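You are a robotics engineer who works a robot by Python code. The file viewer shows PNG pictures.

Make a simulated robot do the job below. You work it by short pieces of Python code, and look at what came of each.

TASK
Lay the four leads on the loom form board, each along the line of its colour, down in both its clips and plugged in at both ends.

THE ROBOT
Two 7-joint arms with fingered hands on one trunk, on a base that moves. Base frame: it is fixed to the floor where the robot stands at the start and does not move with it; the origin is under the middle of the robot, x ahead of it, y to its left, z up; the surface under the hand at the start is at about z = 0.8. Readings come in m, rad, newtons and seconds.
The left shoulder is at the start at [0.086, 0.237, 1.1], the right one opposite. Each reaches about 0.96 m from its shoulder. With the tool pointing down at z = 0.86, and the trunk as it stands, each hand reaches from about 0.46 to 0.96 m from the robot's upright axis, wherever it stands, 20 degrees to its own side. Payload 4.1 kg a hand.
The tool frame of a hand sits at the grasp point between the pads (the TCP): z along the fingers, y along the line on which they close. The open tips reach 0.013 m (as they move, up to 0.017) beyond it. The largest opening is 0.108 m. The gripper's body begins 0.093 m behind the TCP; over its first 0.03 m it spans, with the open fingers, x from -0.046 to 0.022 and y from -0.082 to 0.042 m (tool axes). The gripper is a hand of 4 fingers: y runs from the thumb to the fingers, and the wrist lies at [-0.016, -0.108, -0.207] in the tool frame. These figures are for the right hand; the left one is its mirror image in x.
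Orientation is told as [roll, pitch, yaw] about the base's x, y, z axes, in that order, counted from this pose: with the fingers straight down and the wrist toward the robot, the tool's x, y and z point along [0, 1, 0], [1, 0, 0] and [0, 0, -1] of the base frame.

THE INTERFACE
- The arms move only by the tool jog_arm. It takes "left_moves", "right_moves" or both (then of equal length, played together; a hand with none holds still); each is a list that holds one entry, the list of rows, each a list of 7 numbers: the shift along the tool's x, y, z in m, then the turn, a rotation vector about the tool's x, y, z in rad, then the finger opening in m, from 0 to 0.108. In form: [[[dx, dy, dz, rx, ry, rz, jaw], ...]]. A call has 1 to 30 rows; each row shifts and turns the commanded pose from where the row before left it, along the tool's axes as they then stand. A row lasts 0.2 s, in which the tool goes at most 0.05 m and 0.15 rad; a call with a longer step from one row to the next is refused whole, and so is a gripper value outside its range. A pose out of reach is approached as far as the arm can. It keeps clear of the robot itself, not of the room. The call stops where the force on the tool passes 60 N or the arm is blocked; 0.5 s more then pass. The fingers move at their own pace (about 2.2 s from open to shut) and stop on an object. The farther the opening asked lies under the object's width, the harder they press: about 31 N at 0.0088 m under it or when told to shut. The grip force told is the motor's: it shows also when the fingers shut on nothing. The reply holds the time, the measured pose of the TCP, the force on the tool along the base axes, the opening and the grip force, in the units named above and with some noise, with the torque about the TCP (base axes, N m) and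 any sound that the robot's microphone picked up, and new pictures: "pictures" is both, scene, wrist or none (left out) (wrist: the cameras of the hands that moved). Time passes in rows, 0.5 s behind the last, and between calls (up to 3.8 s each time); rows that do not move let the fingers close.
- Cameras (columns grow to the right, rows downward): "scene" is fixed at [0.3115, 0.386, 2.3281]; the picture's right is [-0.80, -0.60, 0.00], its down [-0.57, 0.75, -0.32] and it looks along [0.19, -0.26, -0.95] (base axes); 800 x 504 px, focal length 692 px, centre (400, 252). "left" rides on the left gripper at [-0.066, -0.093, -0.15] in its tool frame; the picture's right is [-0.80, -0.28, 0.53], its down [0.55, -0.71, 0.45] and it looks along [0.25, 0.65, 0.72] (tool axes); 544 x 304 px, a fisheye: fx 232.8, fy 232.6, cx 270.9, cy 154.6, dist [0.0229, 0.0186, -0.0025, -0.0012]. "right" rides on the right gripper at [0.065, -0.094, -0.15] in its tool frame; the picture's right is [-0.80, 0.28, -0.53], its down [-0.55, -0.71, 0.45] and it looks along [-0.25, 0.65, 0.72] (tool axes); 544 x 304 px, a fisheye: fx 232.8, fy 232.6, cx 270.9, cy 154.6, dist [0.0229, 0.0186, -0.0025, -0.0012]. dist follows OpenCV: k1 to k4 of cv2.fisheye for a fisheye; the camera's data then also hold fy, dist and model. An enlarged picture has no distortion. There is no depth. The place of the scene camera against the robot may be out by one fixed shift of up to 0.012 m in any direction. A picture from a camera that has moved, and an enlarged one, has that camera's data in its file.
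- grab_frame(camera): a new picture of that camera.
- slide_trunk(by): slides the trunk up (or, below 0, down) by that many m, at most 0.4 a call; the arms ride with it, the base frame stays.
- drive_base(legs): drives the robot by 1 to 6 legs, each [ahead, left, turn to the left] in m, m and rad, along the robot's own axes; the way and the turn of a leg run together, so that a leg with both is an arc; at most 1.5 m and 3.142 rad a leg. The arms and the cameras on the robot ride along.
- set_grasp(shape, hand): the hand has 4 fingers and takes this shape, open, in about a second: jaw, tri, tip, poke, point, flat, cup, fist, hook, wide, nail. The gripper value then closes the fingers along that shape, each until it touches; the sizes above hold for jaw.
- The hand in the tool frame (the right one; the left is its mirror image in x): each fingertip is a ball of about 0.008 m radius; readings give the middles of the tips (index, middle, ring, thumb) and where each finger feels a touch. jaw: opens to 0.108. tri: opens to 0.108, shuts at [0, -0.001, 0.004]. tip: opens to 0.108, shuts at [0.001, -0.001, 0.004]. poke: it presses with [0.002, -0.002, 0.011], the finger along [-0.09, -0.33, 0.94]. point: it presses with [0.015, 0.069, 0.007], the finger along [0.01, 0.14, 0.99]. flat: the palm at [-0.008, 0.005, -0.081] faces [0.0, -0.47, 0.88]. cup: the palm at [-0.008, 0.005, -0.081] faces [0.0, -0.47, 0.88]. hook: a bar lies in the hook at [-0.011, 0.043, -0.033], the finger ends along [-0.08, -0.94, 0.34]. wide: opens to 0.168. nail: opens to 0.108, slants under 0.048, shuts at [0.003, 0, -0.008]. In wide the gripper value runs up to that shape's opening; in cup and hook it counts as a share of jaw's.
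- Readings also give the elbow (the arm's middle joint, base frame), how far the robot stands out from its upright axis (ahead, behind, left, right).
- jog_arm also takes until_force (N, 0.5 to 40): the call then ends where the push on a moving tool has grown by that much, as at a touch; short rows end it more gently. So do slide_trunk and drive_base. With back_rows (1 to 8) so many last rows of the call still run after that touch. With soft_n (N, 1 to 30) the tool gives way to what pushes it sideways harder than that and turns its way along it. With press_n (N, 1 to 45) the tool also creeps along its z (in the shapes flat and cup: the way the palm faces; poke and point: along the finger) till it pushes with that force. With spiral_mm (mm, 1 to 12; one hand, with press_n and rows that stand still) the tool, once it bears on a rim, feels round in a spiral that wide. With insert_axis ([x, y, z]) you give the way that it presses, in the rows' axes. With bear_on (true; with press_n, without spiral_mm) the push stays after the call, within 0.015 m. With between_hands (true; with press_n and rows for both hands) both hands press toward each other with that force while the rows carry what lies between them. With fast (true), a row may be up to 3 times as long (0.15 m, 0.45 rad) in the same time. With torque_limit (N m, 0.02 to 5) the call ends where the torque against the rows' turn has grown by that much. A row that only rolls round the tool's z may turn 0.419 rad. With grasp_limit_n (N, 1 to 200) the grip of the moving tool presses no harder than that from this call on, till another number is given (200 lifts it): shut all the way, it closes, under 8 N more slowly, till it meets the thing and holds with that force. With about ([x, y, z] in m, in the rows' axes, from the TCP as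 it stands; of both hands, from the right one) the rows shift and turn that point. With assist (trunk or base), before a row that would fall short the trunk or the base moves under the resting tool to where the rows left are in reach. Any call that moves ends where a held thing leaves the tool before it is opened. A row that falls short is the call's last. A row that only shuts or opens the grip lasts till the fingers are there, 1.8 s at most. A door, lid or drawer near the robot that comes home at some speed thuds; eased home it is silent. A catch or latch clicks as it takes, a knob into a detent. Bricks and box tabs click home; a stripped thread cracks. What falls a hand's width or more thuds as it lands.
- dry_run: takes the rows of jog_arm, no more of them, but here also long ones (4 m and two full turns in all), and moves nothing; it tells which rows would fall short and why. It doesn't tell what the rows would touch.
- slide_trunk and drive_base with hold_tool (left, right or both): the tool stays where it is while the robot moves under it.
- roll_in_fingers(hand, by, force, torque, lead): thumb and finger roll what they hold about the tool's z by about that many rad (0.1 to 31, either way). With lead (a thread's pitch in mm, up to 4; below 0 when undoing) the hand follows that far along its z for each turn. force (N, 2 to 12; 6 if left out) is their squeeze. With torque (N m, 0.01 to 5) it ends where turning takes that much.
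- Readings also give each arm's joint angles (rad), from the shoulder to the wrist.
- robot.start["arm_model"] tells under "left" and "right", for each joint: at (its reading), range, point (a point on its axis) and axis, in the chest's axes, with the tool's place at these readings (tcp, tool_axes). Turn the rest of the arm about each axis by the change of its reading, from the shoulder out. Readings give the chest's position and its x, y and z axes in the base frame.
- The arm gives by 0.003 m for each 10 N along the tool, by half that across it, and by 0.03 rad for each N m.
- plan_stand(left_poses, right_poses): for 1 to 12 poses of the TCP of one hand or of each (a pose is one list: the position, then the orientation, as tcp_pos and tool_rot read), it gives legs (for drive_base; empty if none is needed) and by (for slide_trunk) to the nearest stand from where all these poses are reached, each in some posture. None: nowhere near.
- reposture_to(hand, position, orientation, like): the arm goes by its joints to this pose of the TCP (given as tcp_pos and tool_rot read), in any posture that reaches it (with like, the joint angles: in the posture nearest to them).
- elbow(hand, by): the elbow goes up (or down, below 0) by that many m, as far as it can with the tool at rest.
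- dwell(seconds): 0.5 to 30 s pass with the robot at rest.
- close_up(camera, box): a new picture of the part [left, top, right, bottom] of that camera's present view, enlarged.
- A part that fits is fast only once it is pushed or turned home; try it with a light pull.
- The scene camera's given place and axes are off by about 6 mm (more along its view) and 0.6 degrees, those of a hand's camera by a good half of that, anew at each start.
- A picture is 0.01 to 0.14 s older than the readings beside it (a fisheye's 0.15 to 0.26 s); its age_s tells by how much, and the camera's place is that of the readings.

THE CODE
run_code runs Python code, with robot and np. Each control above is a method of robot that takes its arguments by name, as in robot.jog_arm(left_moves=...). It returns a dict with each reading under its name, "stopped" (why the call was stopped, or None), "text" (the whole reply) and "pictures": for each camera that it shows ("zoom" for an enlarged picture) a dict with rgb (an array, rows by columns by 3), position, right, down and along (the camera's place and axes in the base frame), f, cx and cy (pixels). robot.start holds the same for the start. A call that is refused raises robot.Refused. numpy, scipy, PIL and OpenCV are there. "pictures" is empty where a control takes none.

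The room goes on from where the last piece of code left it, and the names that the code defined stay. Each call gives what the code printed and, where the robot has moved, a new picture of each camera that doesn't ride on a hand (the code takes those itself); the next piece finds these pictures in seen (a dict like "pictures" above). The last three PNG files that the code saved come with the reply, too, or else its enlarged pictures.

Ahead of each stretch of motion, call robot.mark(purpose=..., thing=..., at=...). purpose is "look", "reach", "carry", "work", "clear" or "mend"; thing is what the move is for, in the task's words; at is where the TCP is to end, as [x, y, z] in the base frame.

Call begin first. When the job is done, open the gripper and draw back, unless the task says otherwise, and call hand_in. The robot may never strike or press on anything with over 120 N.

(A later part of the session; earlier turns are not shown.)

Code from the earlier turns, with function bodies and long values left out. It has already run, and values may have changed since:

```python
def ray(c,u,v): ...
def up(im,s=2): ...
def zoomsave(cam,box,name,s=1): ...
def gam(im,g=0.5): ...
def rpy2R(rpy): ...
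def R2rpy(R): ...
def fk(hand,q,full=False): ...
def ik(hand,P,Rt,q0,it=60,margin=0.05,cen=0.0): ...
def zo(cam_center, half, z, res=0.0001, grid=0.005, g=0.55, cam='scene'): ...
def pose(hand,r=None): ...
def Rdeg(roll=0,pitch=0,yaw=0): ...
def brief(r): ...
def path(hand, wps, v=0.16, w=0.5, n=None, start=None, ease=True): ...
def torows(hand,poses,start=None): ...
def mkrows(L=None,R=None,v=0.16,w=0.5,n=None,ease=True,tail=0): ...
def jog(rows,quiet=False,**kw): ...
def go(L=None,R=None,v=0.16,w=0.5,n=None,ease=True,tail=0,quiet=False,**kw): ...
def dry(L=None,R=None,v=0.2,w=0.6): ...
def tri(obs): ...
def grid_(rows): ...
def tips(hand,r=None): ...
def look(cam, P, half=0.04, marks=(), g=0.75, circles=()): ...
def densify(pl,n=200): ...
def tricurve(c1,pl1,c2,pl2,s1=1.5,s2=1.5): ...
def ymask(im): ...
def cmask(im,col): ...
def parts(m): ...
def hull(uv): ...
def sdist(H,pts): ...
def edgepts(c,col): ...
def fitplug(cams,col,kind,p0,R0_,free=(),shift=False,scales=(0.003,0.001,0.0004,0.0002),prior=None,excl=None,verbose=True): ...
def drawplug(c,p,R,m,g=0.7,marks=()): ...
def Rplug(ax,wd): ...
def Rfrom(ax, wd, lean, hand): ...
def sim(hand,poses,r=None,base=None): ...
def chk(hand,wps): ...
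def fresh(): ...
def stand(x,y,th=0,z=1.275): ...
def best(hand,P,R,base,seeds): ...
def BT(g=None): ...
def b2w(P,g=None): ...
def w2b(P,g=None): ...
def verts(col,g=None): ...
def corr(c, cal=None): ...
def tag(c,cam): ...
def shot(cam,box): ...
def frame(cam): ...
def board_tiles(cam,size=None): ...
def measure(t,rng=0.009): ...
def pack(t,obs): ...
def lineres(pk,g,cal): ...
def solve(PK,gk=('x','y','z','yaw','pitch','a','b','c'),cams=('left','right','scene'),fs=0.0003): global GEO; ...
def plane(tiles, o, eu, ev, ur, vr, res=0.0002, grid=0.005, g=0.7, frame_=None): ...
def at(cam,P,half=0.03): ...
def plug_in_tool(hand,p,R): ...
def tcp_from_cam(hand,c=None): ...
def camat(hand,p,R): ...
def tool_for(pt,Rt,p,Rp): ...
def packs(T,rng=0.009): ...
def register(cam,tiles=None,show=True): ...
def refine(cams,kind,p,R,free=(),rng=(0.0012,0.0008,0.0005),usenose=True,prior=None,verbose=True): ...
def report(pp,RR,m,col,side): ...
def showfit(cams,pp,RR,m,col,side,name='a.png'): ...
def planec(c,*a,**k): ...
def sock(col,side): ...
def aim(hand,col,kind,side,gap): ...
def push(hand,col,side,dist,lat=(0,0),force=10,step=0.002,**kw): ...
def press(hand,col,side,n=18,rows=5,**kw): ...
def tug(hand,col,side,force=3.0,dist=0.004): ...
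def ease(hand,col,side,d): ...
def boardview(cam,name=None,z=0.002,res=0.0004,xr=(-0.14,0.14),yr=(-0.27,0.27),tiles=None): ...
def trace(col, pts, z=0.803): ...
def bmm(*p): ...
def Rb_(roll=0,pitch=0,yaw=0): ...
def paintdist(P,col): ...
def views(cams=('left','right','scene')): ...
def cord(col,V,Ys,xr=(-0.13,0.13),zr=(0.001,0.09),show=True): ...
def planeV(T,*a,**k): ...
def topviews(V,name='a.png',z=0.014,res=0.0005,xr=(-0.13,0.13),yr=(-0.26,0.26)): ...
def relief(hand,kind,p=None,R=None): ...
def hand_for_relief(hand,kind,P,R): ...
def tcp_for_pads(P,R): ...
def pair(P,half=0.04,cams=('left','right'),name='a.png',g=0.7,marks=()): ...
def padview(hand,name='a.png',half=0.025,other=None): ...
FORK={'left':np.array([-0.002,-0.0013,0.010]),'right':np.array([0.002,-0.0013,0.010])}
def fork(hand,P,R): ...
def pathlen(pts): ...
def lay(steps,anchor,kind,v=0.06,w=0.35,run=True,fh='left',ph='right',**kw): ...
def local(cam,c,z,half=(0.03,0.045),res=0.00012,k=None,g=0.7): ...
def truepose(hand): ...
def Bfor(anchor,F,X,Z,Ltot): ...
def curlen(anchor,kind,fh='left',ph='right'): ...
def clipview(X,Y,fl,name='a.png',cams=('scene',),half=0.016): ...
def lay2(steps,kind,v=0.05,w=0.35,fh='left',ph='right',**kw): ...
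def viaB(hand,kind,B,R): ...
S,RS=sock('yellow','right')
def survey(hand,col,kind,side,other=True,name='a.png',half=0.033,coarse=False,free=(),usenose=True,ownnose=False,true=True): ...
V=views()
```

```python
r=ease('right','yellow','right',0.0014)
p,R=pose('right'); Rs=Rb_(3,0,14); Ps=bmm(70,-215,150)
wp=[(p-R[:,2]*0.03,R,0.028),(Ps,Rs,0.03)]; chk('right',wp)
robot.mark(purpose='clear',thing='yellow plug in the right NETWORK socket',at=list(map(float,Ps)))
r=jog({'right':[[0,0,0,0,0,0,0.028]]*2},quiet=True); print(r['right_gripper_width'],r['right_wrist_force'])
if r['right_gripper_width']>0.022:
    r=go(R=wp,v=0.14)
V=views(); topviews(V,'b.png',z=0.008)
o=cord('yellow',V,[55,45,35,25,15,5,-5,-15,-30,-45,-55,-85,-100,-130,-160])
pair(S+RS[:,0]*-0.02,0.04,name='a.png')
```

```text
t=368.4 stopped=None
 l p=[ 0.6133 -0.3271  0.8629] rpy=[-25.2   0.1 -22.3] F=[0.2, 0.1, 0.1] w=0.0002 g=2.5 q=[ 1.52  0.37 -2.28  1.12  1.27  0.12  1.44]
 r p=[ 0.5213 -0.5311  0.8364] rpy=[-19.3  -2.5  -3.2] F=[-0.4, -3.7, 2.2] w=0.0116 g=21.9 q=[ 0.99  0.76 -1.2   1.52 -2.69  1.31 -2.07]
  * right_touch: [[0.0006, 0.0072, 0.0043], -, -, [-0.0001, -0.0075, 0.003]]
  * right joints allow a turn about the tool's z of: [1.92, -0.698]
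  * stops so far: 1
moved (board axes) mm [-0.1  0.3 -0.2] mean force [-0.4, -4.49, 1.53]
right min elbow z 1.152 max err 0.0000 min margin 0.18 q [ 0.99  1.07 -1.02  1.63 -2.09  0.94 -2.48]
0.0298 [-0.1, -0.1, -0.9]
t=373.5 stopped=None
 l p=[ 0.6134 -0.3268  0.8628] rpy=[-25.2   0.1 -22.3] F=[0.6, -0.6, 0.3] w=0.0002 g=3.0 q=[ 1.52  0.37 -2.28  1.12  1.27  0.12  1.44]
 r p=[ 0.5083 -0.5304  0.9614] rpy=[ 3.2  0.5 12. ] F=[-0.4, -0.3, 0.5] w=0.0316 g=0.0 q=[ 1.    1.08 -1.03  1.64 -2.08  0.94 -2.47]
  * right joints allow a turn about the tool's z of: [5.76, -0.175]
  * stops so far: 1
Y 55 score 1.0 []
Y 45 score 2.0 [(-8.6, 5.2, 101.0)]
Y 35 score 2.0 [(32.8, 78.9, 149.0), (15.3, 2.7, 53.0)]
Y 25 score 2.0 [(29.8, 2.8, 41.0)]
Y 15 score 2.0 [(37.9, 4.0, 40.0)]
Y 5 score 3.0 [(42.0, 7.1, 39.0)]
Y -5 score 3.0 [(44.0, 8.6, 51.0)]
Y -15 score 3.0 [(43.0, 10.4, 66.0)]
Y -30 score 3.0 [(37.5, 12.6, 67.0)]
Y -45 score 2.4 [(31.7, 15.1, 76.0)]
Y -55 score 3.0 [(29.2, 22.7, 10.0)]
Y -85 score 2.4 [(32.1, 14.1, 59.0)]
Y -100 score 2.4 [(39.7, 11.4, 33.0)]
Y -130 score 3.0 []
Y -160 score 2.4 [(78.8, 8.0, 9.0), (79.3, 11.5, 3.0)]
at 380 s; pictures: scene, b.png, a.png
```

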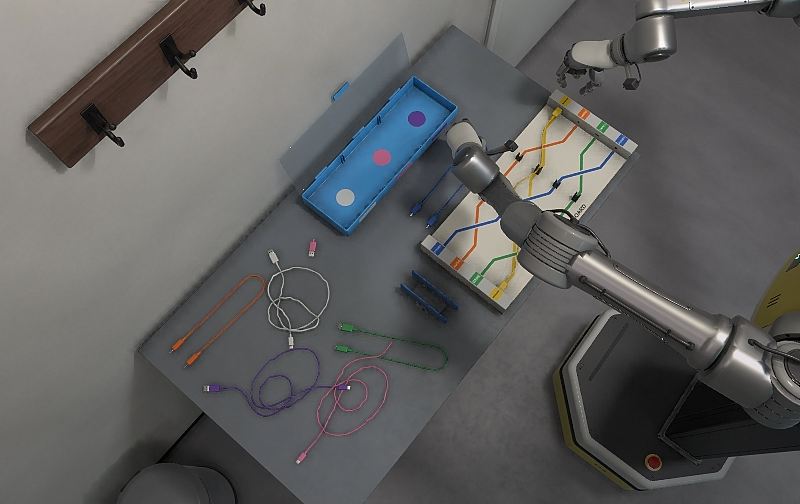

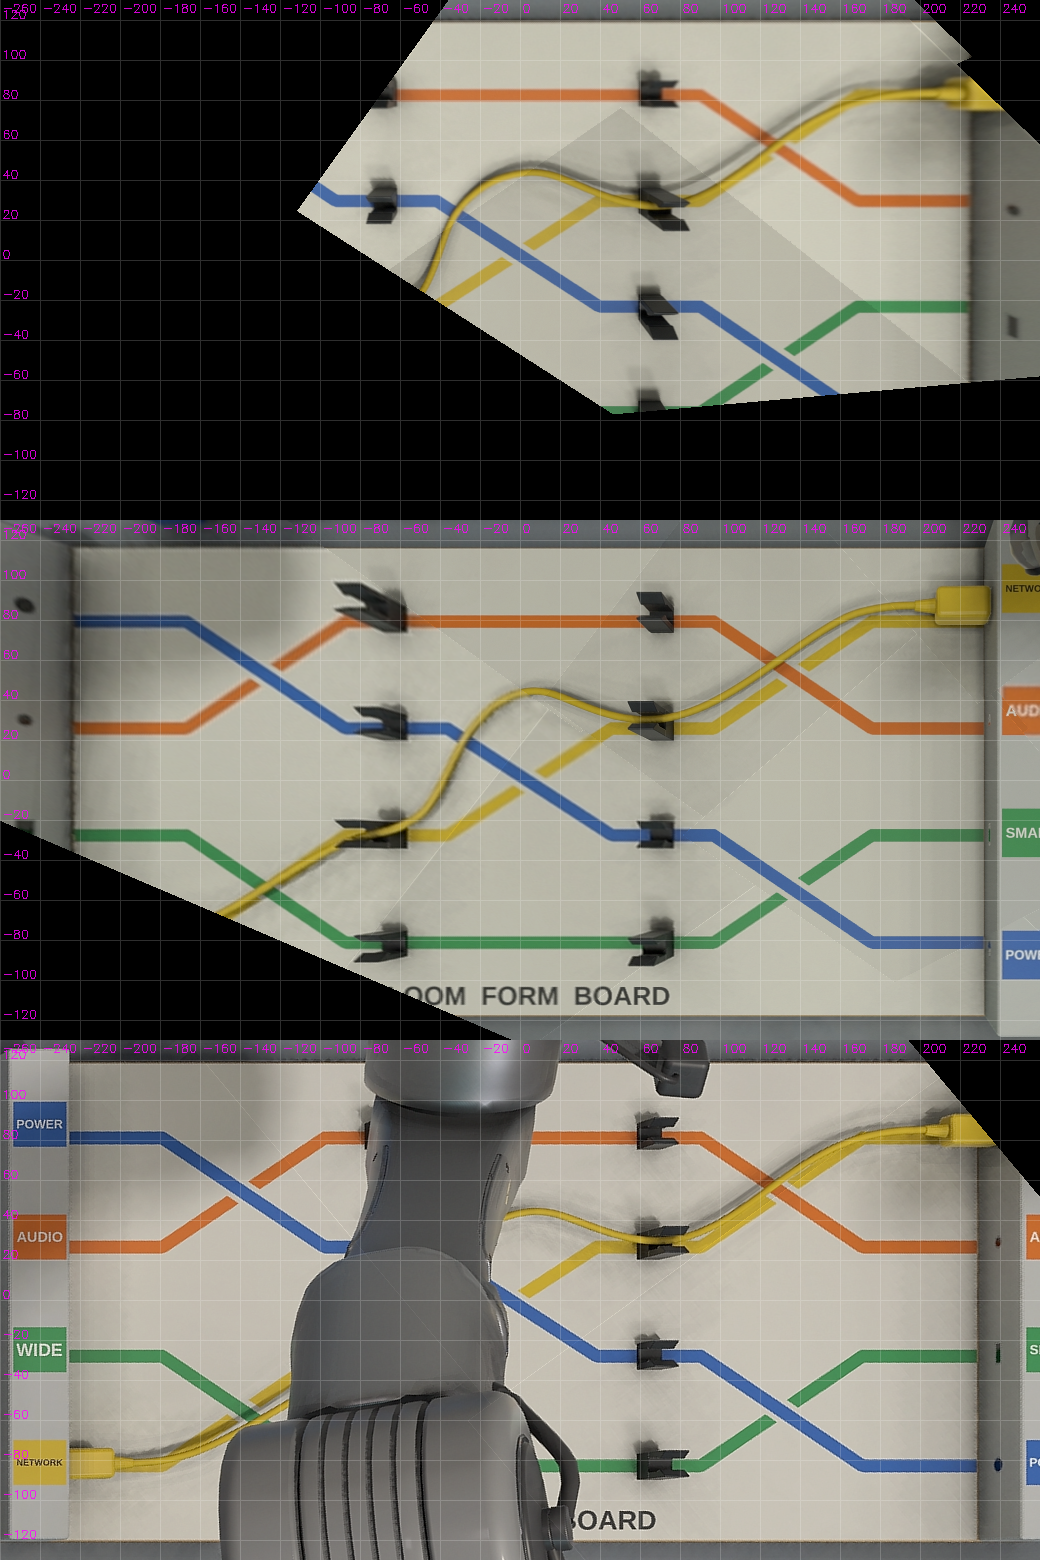

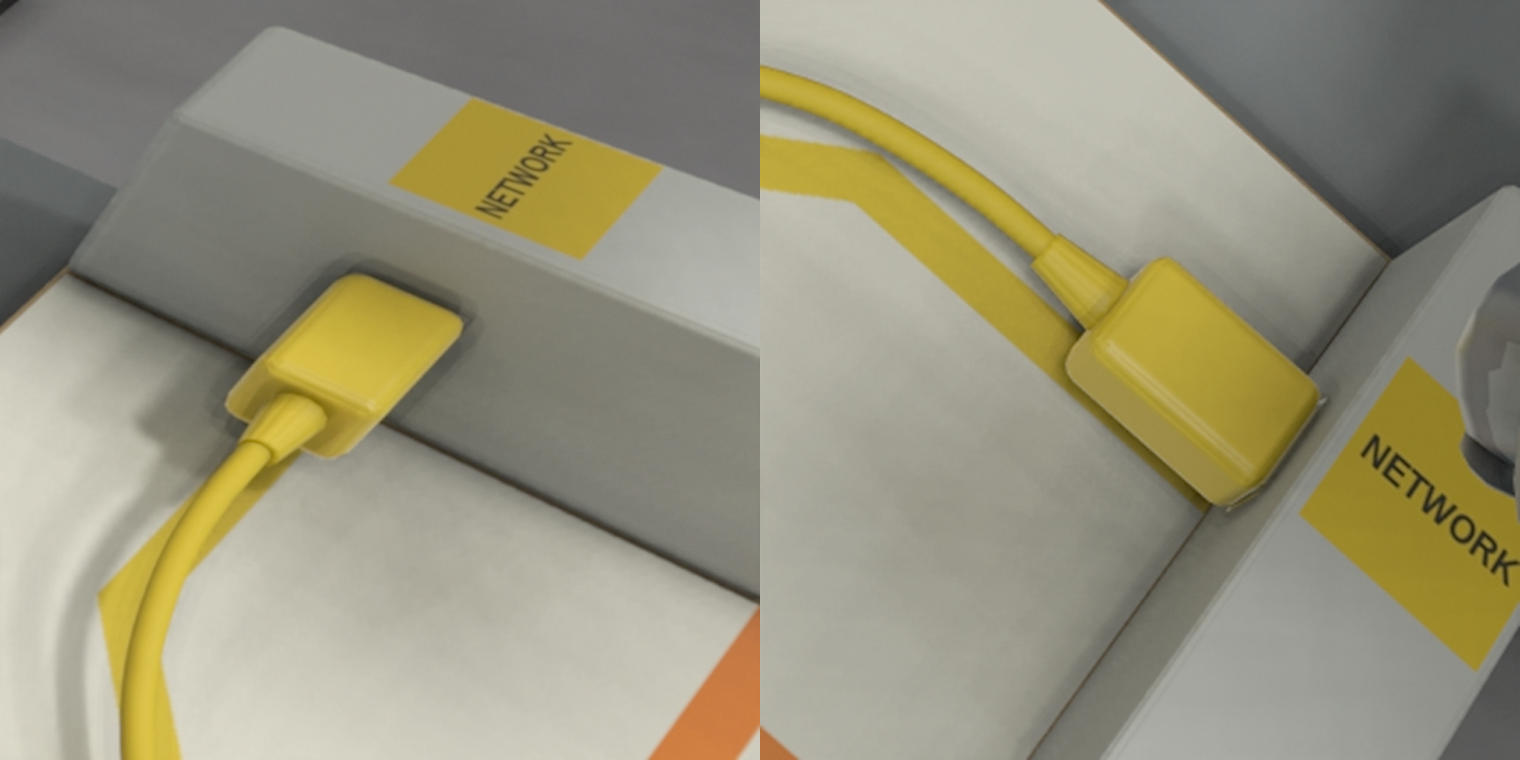

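```python
Rq=Rb_(0,0,36)
wp=[(fork('left',bmm(60,14,38),Rb_(-4,0,28)),Rb_(-4,0,28),0.0),(fork('left',bmm(38,16.5,20),Rq),Rq,0.0)]
chk('left',wp); rows=mkrows(L=wp,v=0.12,w=0.6); print(len(rows['left']))
print(robot.dry_run(left_moves=[rows['left']])['text'])
robot.mark(purpose='reach',thing='slack of the yellow lead',at=list(map(float,fork('left',bmm(38,16.5,5),Rq))))
r=jog(rows)
pair(bmm(36,17,8),0.035,name='a.png',marks=[bmm(36.5,17,3.5)])
p,R=truepose('left'); print(w2b(p+R@FORK['left'])*1e3, w2b(pose('left')[0]+pose('left')[1]@FORK['left'])*1e3)
```

```text
left min elbow z 1.164 max err 0.0001 min margin 0.33 q [ 1.23  0.37 -1.68  1.58  0.7  -1.54  2.26]
10
every row is in reach
left fingertips at the last pose, as now bent (base frame): [[0.49, -0.298, 0.839], [0.477, -0.292, 0.894], [0.465, -0.279, 0.903], [0.48, -0.303, 0.839]]
t=385.0 stopped=None
 l p=[ 0.4865 -0.2974  0.8416] rpy=[-0.1 -0.2 33.8] F=[-0.4, 1.2, -0.1] w=0.0002 g=2.1 q=[ 1.23  0.37 -1.67  1.59  0.69 -1.55  2.26]
 r p=[ 0.5084 -0.5303  0.9614] rpy=[ 3.2  0.5 12.1] F=[0.6, -0.5, 0.0] w=0.0316 g=0.1 q=[ 1.    1.07 -1.03  1.64 -2.08  0.94 -2.47]
  * left joints allow a turn about the tool's z of: [3.142, -1.571]
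  * stops so far: 1
[37.68358897 15.13075059 19.05448666] [39.46486971 16.57540193 19.68482632]
at 388 s; pictures: scene, a.png
```

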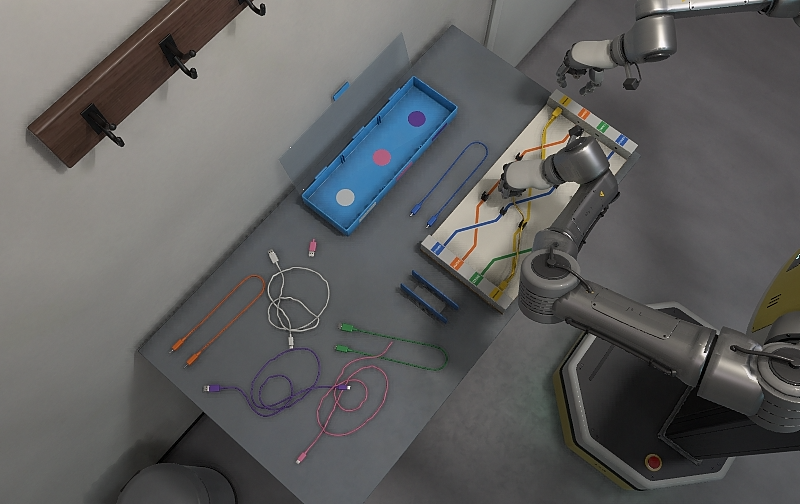

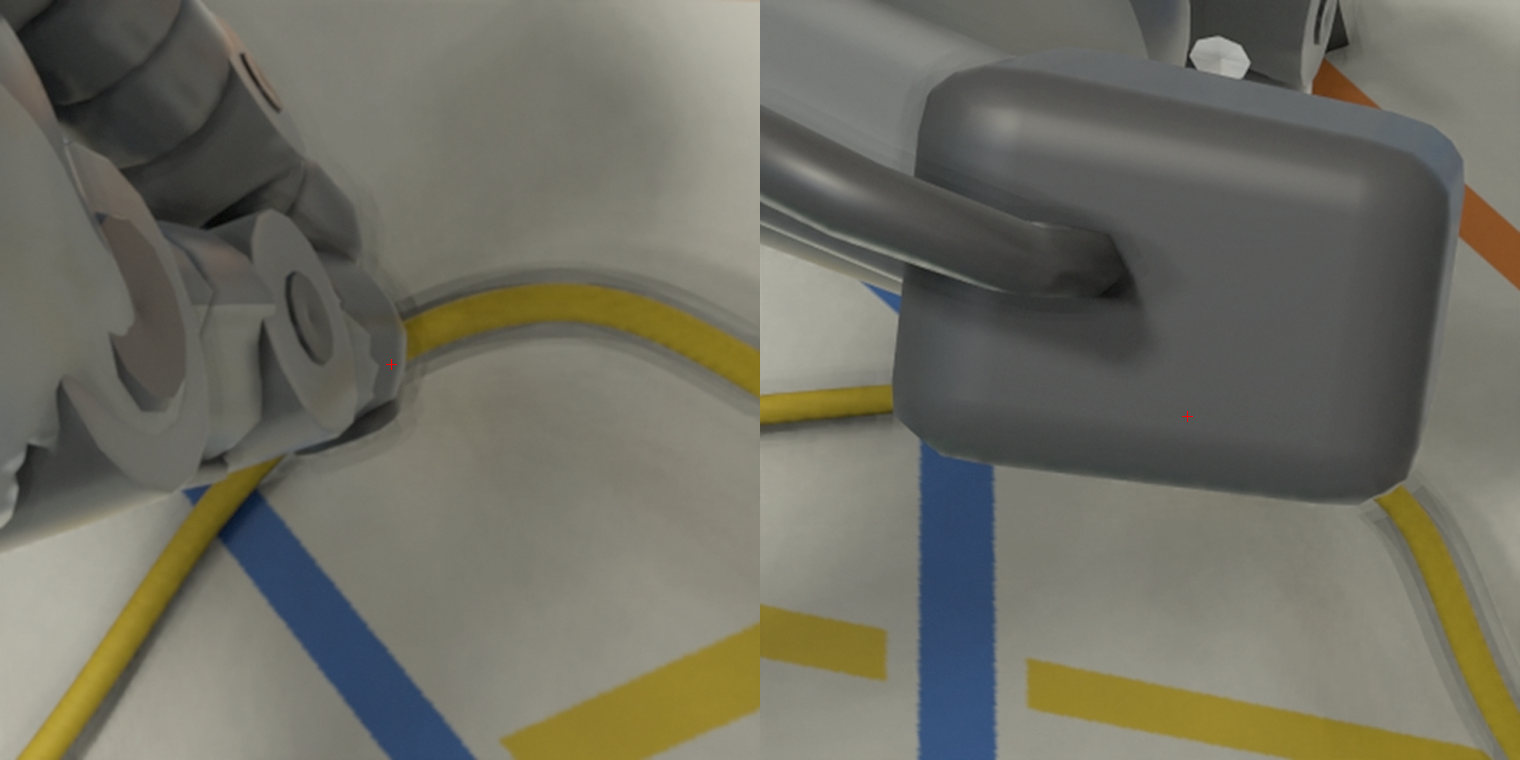

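```python
robot.mark(purpose='work',thing='slack of the yellow lead onto its line',at=list(map(float,fork('left',bmm(14,-1,6),Rq))))
p,R=pose('left')
r=go(L=[(p-[0,0,0.0155],R,0.0)],v=0.022,ease=False,until_force=2.0)
p,R=pose('left'); print(w2b(p+R@FORK['left'])*1e3)
up_=0.0012 if r['stopped'] else 0
d=BT()[1]@np.array([-0.024,-0.016,0])
r=go(L=[(p+d*0.1+[0,0,up_],R,0.0),(p+d+[0,0,up_],R,0.0)],v=0.03,tail=1)
V=views(); topviews(V,'b.png',z=0.008)
```

```text
t=389.6 stopped=None
 l p=[ 0.4867 -0.2987  0.8278] rpy=[-0.1 -0.1 33.8] F=[0.5, 0.8, 0.8] w=0.0002 g=2.7 q=[ 1.22  0.36 -1.69  1.56  0.68 -1.52  2.27]
 r p=[ 0.5083 -0.5302  0.9616] rpy=[ 3.2  0.5 12.1] F=[0.0, 0.4, -0.5] w=0.0316 g=0.0 q=[ 0.99  1.07 -1.01  1.64 -2.08  0.94 -2.48]
  * left joints allow a turn about the tool's z of: [2.967, -1.396]
  * stops so far: 1
[39.7001474  15.27258501  5.88736632]
t=391.5 stopped=None
 l p=[ 0.4618 -0.3124  0.8278] rpy=[-0.1 -0.2 33.8] F=[-0.2, 0.2, 0.2] w=0.0002 g=2.3 q=[ 1.2   0.34 -1.68  1.61  0.67 -1.58  2.31]
 r p=[ 0.5084 -0.5302  0.9615] rpy=[ 3.2  0.5 12.1] F=[-0.3, 0.8, 0.7] w=0.0316 g=0.0 q=[ 0.99  1.07 -1.01  1.64 -2.08  0.94 -2.48]
  * left joints allow a turn about the tool's z of: [3.316, -1.396]
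  * stops so far: 1
at 397 s; pictures: scene, b.png
```

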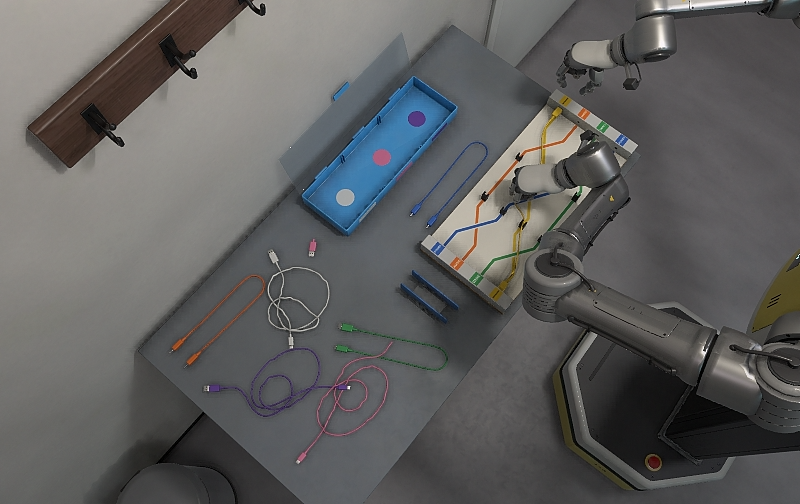

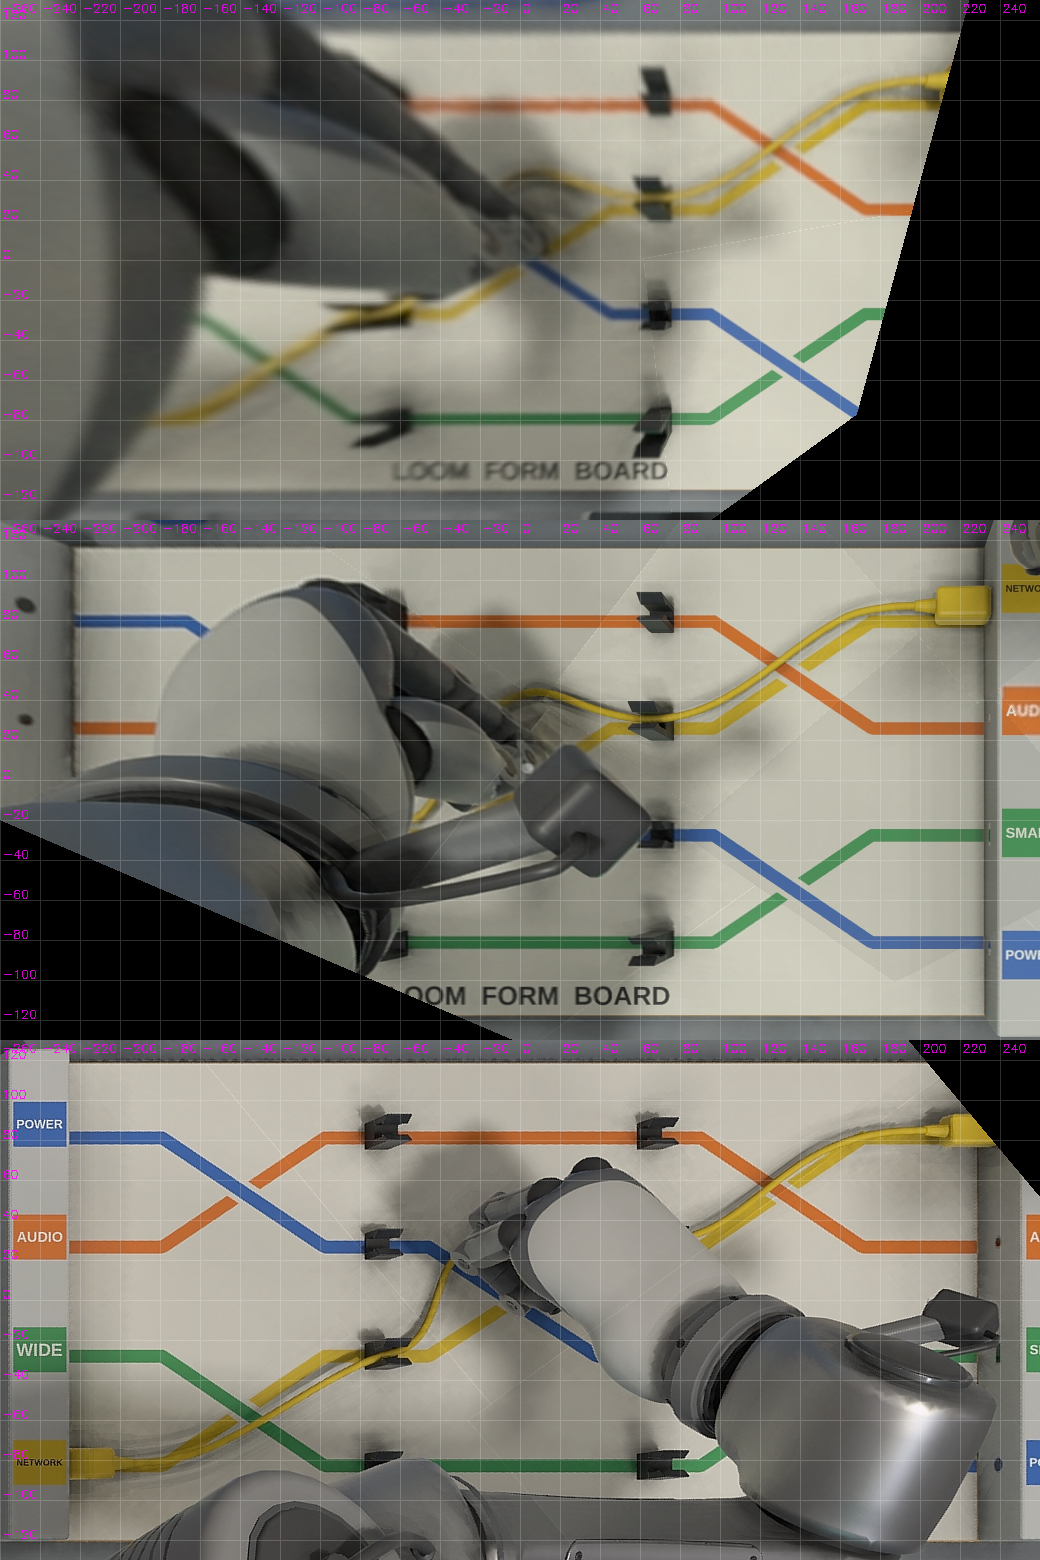

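```python
o=cord('yellow',V,[25,15,5,-5,-15])
robot.mark(purpose='mend',thing='slack of the yellow lead onto its line',at=list(map(float,fork('left',bmm(13,-2,4),Rq))))
p,R=pose('left')
r=go(L=[(fork('left',bmm(27,8,14),R),R,0.0),(fork('left',bmm(39.2,16,7),R),R,0.0)],v=0.06,quiet=True)
r=jog({'left':[[0,0,0,0,0,0,0.0]]*3},press_n=3)
p,R=pose('left'); print(w2b(p+R@FORK['left'])*1e3)
pair(bmm(36,17,8),0.035,cams=('left','scene'),name='a.png')
```

```text
Y 25 score 2.0 [(-20.8, 39.7, 32.0)]
Y 15 score 2.0 [(-21.4, 51.9, 16.0)]
Y 5 score 2.0 [(40.5, 7.7, 113.0), (-22.2, 64.0, 3.0)]
Y -5 score 2.0 [(41.2, 12.5, 165.0)]
Y -15 score 2.0 [(41.3, 14.0, 178.0)]
t=398.8 stopped=None
 l p=[ 0.487  -0.2982  0.8277] rpy=[-0.1 -0.2 33.8] F=[1.1, 0.3, 3.0] w=0.0002 g=2.4 q=[ 1.21  0.36 -1.69  1.55  0.67 -1.52  2.27]
 r p=[ 0.5081 -0.5302  0.9617] rpy=[ 3.2  0.5 12.1] F=[0.4, 0.0, 0.6] w=0.0316 g=0.2 q=[ 0.99  1.07 -1.01  1.64 -2.08  0.94 -2.48]
  * left joints allow a turn about the tool's z of: [2.967, -1.396]
  * stops so far: 1
[40.0021117  15.78779515  5.78684131]
at 399 s; pictures: scene, a.png
```

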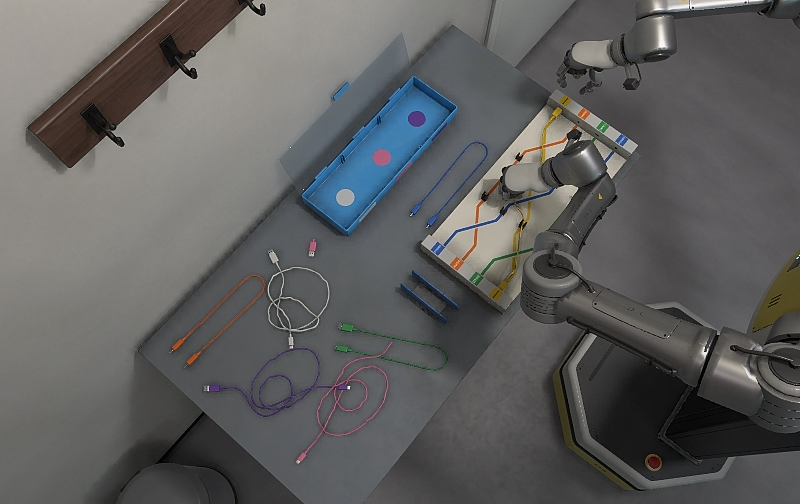

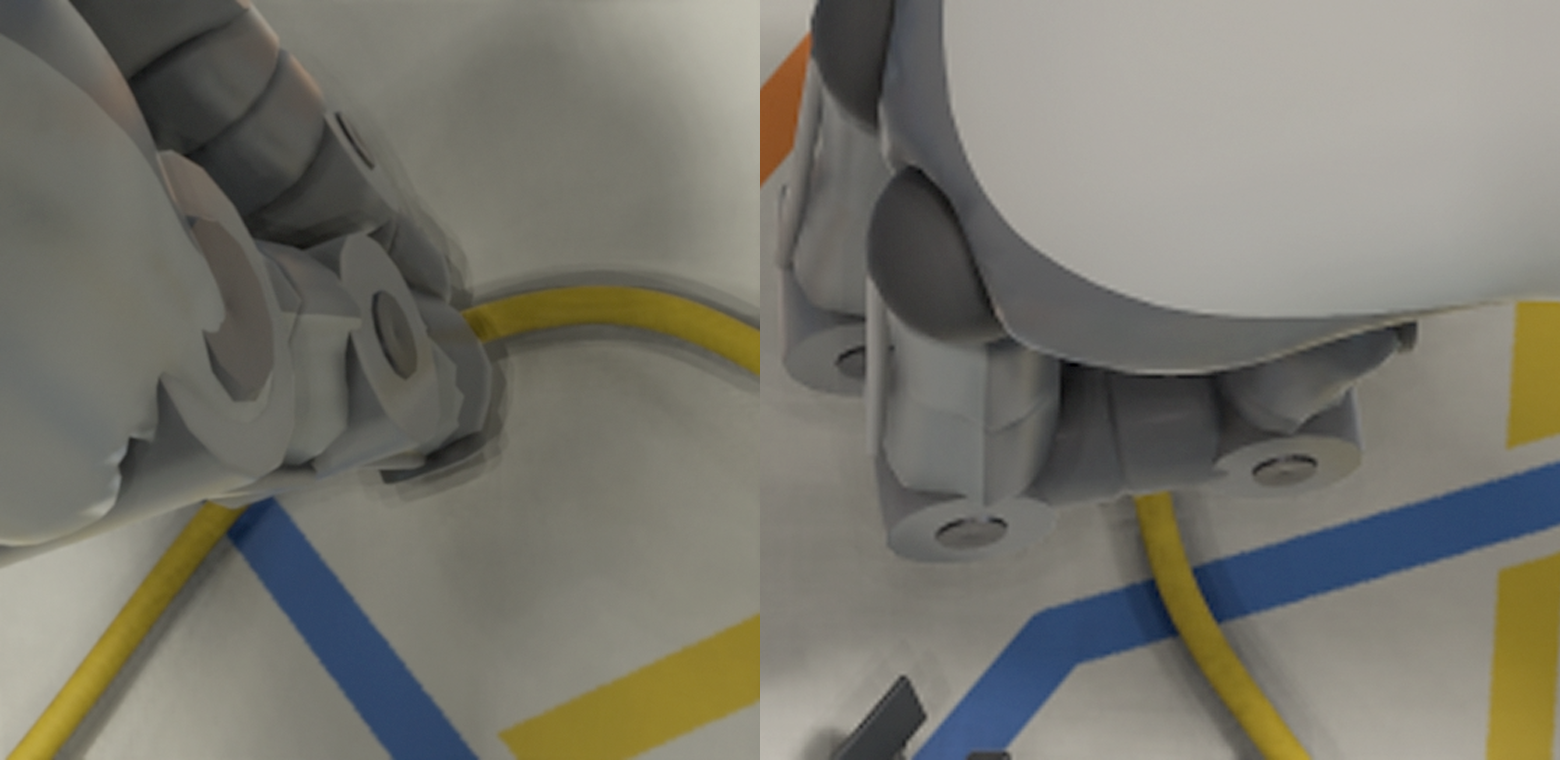

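```python
p,R=pose('left'); d=BT()[1]@np.array([-0.025,-0.015,0])
r=go(L=[(p+d,R,0.0)],v=0.025,press_n=3)
p,R=pose('left'); print(w2b(p+R@FORK['left'])*1e3)
V=views(); topviews(V,'b.png',z=0.008)
```

```text
t=403.2 stopped=None
 l p=[ 0.46   -0.3116  0.8269] rpy=[-0.1 -0.2 33.8] F=[1.5, 0.1, 3.0] w=0.0002 g=2.8 q=[ 1.19  0.34 -1.69  1.61  0.66 -1.58  2.31]
 r p=[ 0.5083 -0.5302  0.9615] rpy=[ 3.2  0.5 12.1] F=[-0.2, 0.2, 0.6] w=0.0316 g=0.1 q=[ 0.99  1.07 -1.01  1.64 -2.08  0.94 -2.48]
  * left joints allow a turn about the tool's z of: [3.316, -1.396]
  * stops so far: 1
[13.55529194  1.32661525  4.98684131]
at 408 s; pictures: scene, b.png
```

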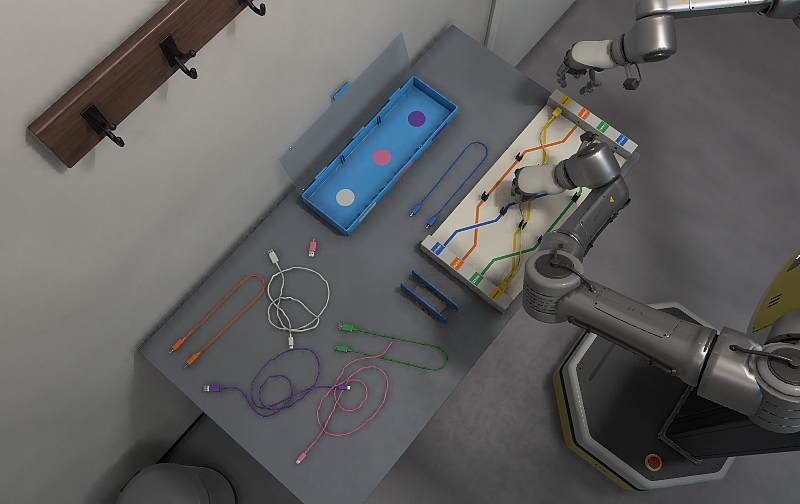

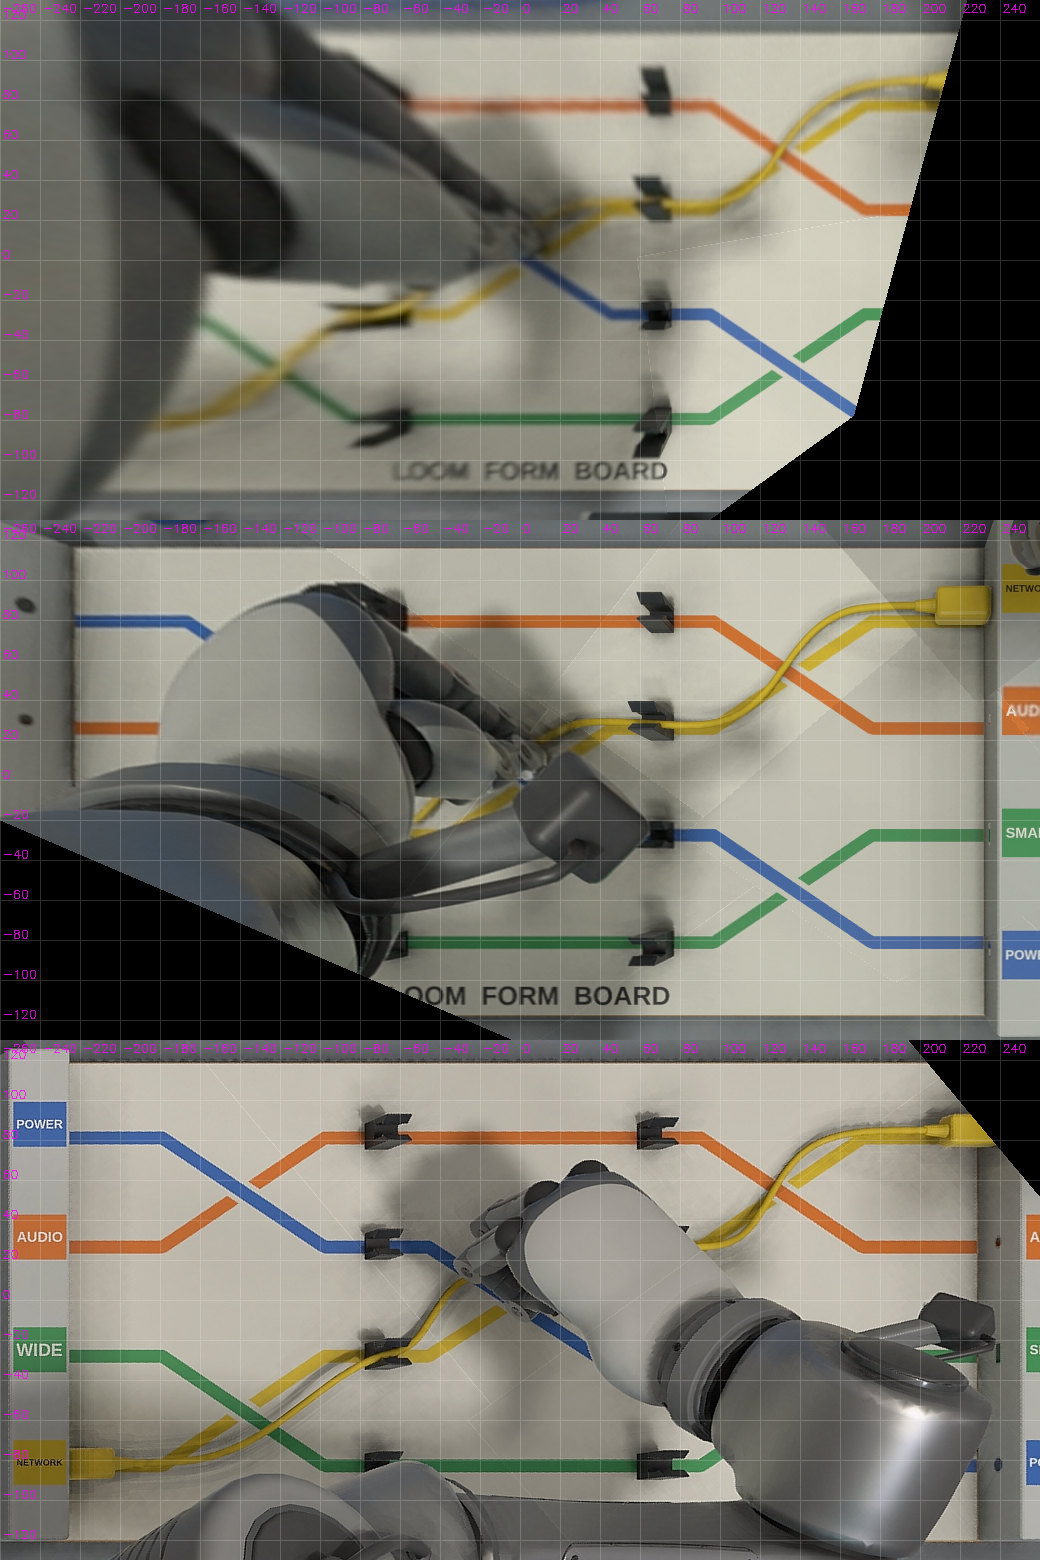

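```python
p,R=pose('left'); d=BT()[1]@np.array([-0.012,0.004,0])
r=go(L=[(p+d,R,0.0)],v=0.025,press_n=3,quiet=True)
V=views(('right','scene')); topviews(V,'a.png',z=0.008)
p,R=pose('left'); Pl=bmm(40,110,150); Rl=Rb_(0,0,20)
robot.mark(purpose='clear',thing='yellow lead',at=list(map(float,Pl)))
r=go(L=[(p+[0,0,0.035],R,0.0),(Pl,Rl,0.0)],v=0.14)
V=views(); topviews(V,'b.png',z=0.008)
o=cord('yellow',V,[160,140,120,100,85,55,45,35,25,15,5,-5,-15,-30,-45,-55,-85,-100,-130,-160])
```

```text
t=413.8 stopped=None
 l p=[ 0.4895 -0.2048  0.9615] rpy=[ 0.2 -0.2 17.6] F=[0.5, 1.3, 0.1] w=0.0002 g=3.2 q=[ 1.32  0.77 -1.6   1.97  0.69 -1.44  1.97]
 r p=[ 0.5082 -0.5308  0.9616] rpy=[ 3.2  0.5 12. ] F=[-1.1, -1.4, -0.2] w=0.0316 g=0.0 q=[ 0.98  1.07 -1.02  1.64 -2.08  0.94 -2.48]
  * left joints allow a turn about the tool's z of: [1.396, -1.396]
  * stops so far: 1
Y 160 score 2.0 [(-79.5, 8.4, 99.0), (-71.8, 87.7, 33.0)]
Y 140 score 3.0 [(-71.5, 6.1, 22.0)]
Y 120 score 3.0 [(-59.4, 11.9, 48.0)]
Y 100 score 2.4 [(-43.4, 17.8, 73.0)]
Y 85 score 2.4 [(-34.4, 20.1, 51.0)]
Y 55 score 3.0 [(-21.2, 10.7, 58.0)]
Y 45 score 3.0 [(-5.3, 5.1, 67.0)]
Y 35 score 3.0 [(11.6, 2.7, 32.0)]
Y 25 score 1.4 [(-18.5, 40.7, 88.0), (-10.1, 32.7, 71.0)]
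Y 15 score 2.0 [(21.6, 5.6, 61.0)]
Y 5 score 2.0 [(25.5, 5.0, 55.0)]
Y -5 score 2.0 [(32.1, 5.7, 59.0)]
Y -15 score 2.0 [(36.0, 8.3, 100.0)]
Y -30 score 2.0 [(32.7, 21.1, 264.0)]
Y -45 score 2.0 [(30.9, 15.8, 190.0), (19.7, 67.1, 39.0)]
Y -55 score 2.0 [(27.7, 25.6, 220.0), (15.6, 84.3, 5.0)]
Y -85 score 3.0 [(30.3, 11.5, 5.0), (29.6, 15.0, 3.0)]
Y -100 score 2.4 [(36.6, 8.0, 3.0)]
Y -130 score 3.0 [(60.2, 4.3, 68.0)]
Y -160 score 3.0 [(80.6, 9.2, 52.0)]
at 419 s; pictures: scene, a.png, b.png
```

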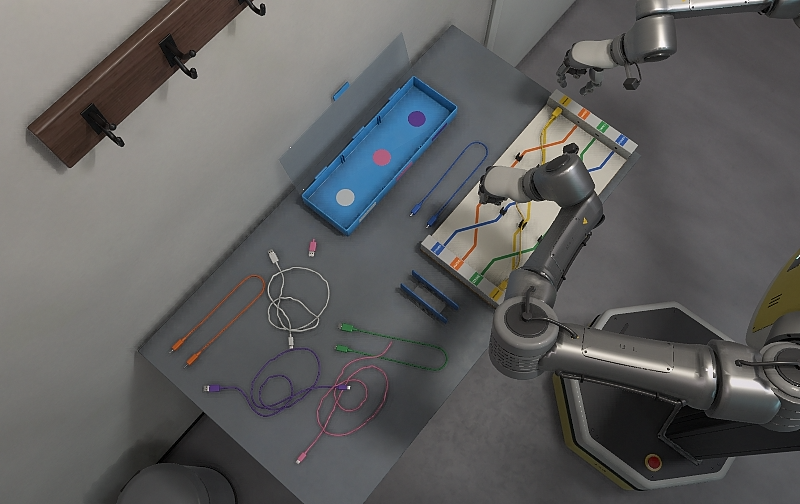

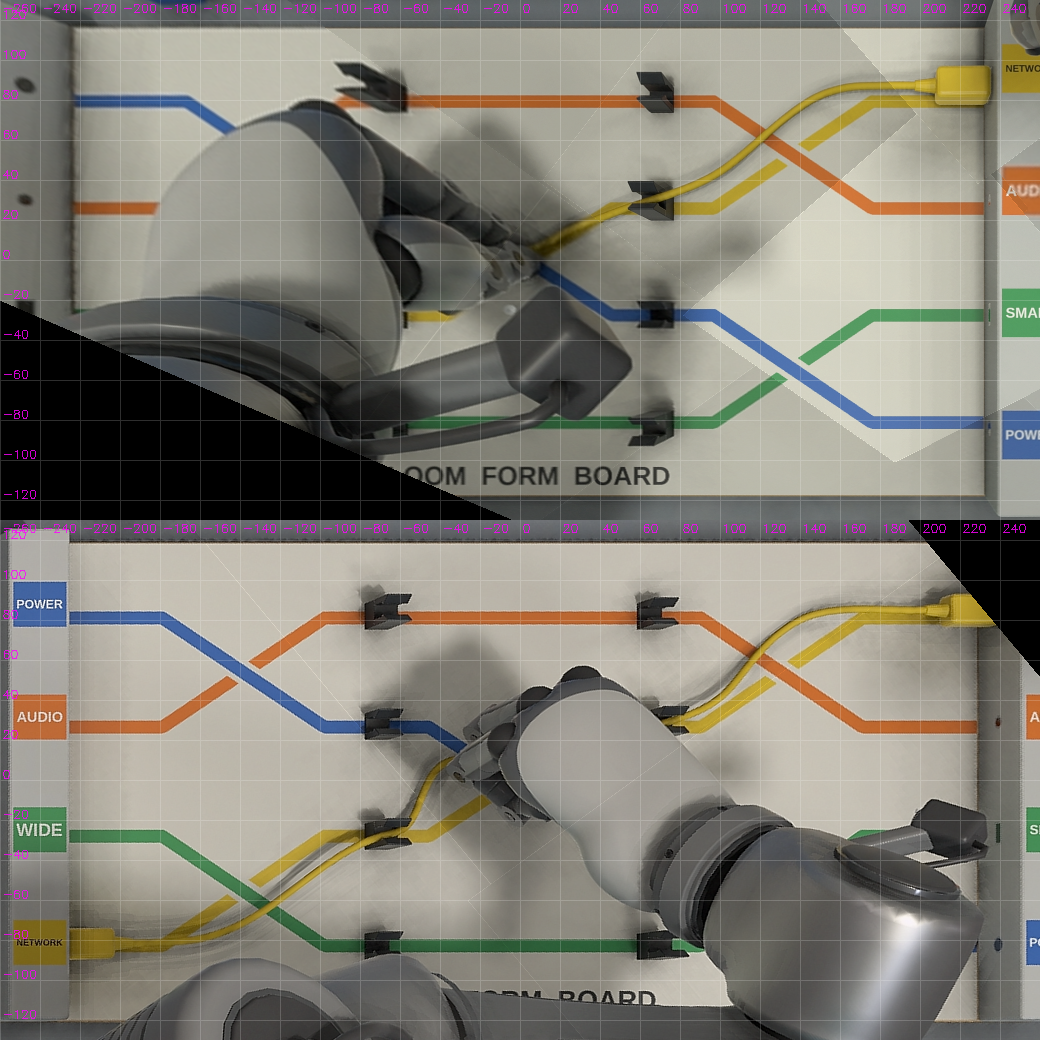

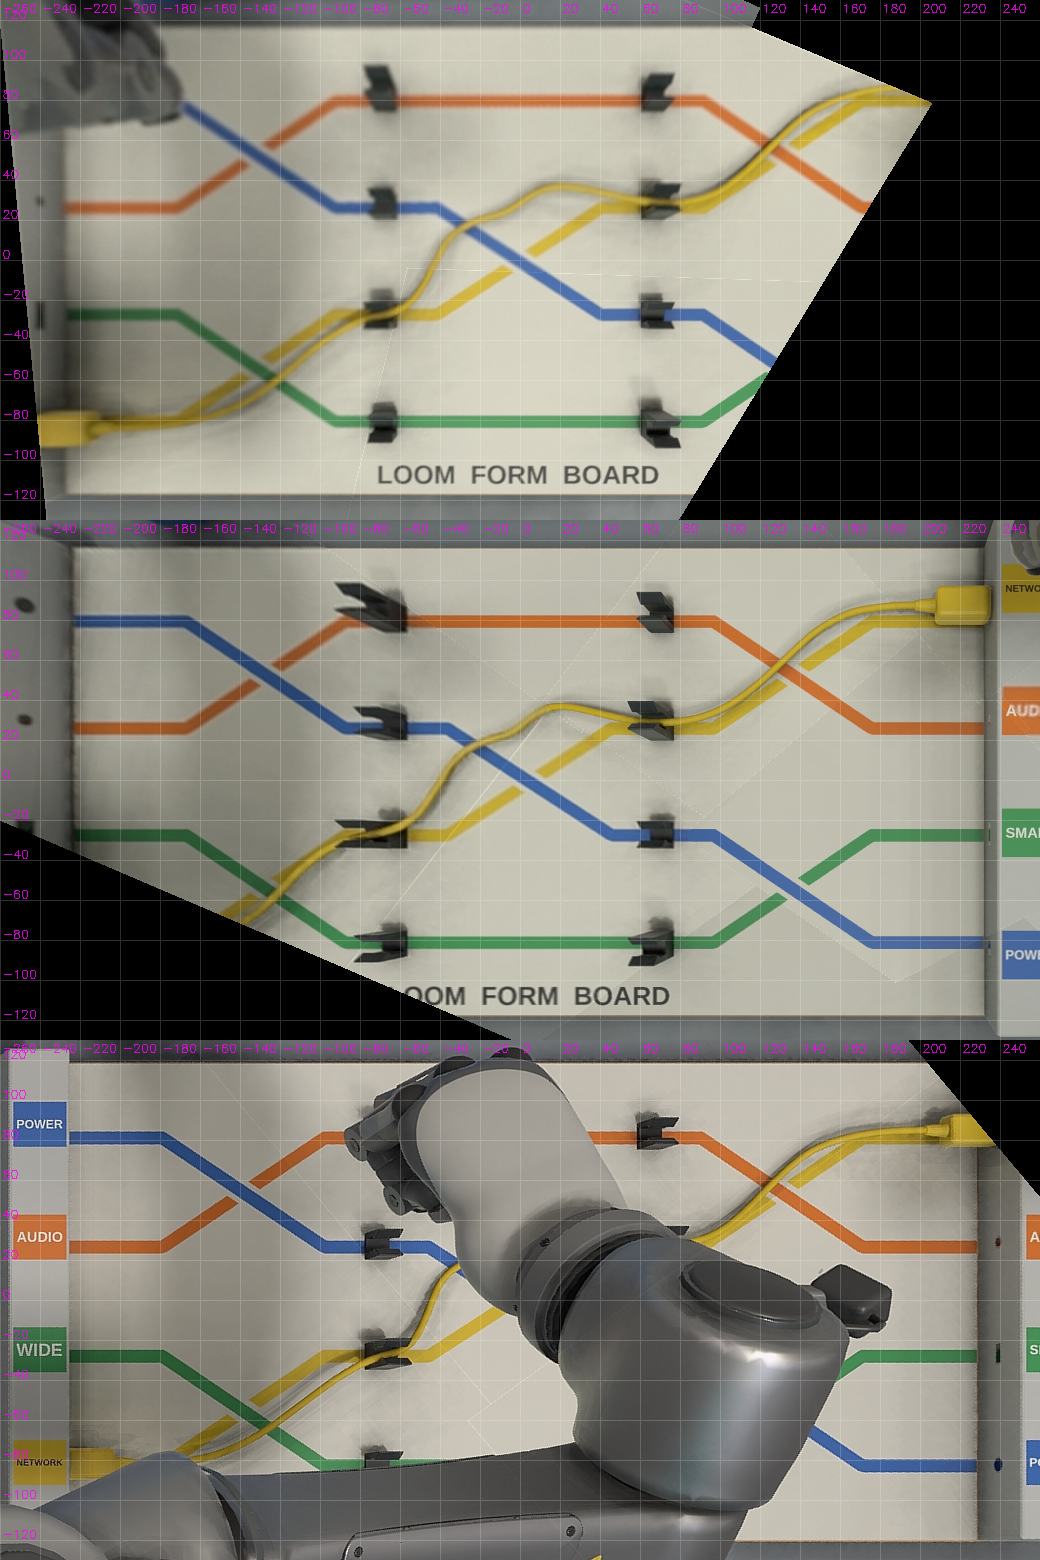

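```python
o=cord('yellow',V,[40,37,34,31,28,20],xr=(-0.01,0.04),zr=(0.001,0.012))
Rq=Rb_(0,0,36); T=np.array([14.5,33.0])+[1.7,1.0]
robot.mark(purpose='work',thing='slack of the yellow lead onto its line',at=list(map(float,fork('left',bmm(-11,20,5),Rq))))
r=go(L=[(fork('left',bmm(T[0]+2,T[1]+8,45),Rq),Rq,0.0),(fork('left',bmm(*T,7.5),Rq),Rq,0.0)],v=0.12,quiet=True)
r=jog({'left':[[0,0,0,0,0,0,0.0]]*3},press_n=3)
p,R=pose('left'); print(w2b(p+R@FORK['left'])*1e3)
pair(bmm(14,33,6),0.035,cams=('left','scene'),name='a.png')
```

```text
Y 40 score 3.0 [(4.2, 3.3, 64.0)]
Y 37 score 3.0 [(9.5, 3.0, 41.0)]
Y 34 score 3.0 [(12.9, 2.4, 33.0)]
Y 31 score 3.0 [(15.0, 3.0, 27.0)]
Y 28 score 2.0 [(17.1, 1.8, 14.0), (15.3, 7.0, 8.0)]
Y 20 score 2.0 [(20.8, 3.2, 30.0)]
t=421.8 stopped=None
 l p=[ 0.4625 -0.2823  0.8263] rpy=[ 0.2  0.4 33.9] F=[1.3, 2.0, 1.7] w=0.0002 g=2.6 q=[ 1.17  0.41 -1.67  1.66  0.64 -1.57  2.28]
 r p=[ 0.508  -0.5308  0.9618] rpy=[ 3.2  0.5 12.1] F=[0.3, 0.5, 0.2] w=0.0316 g=0.0 q=[ 0.99  1.07 -1.01  1.64 -2.08  0.94 -2.48]
  * left joints allow a turn about the tool's z of: [3.316, -1.222]
  * stops so far: 1
[14.77433021 30.678445    4.39133141]
at 422 s; pictures: scene, a.png
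```

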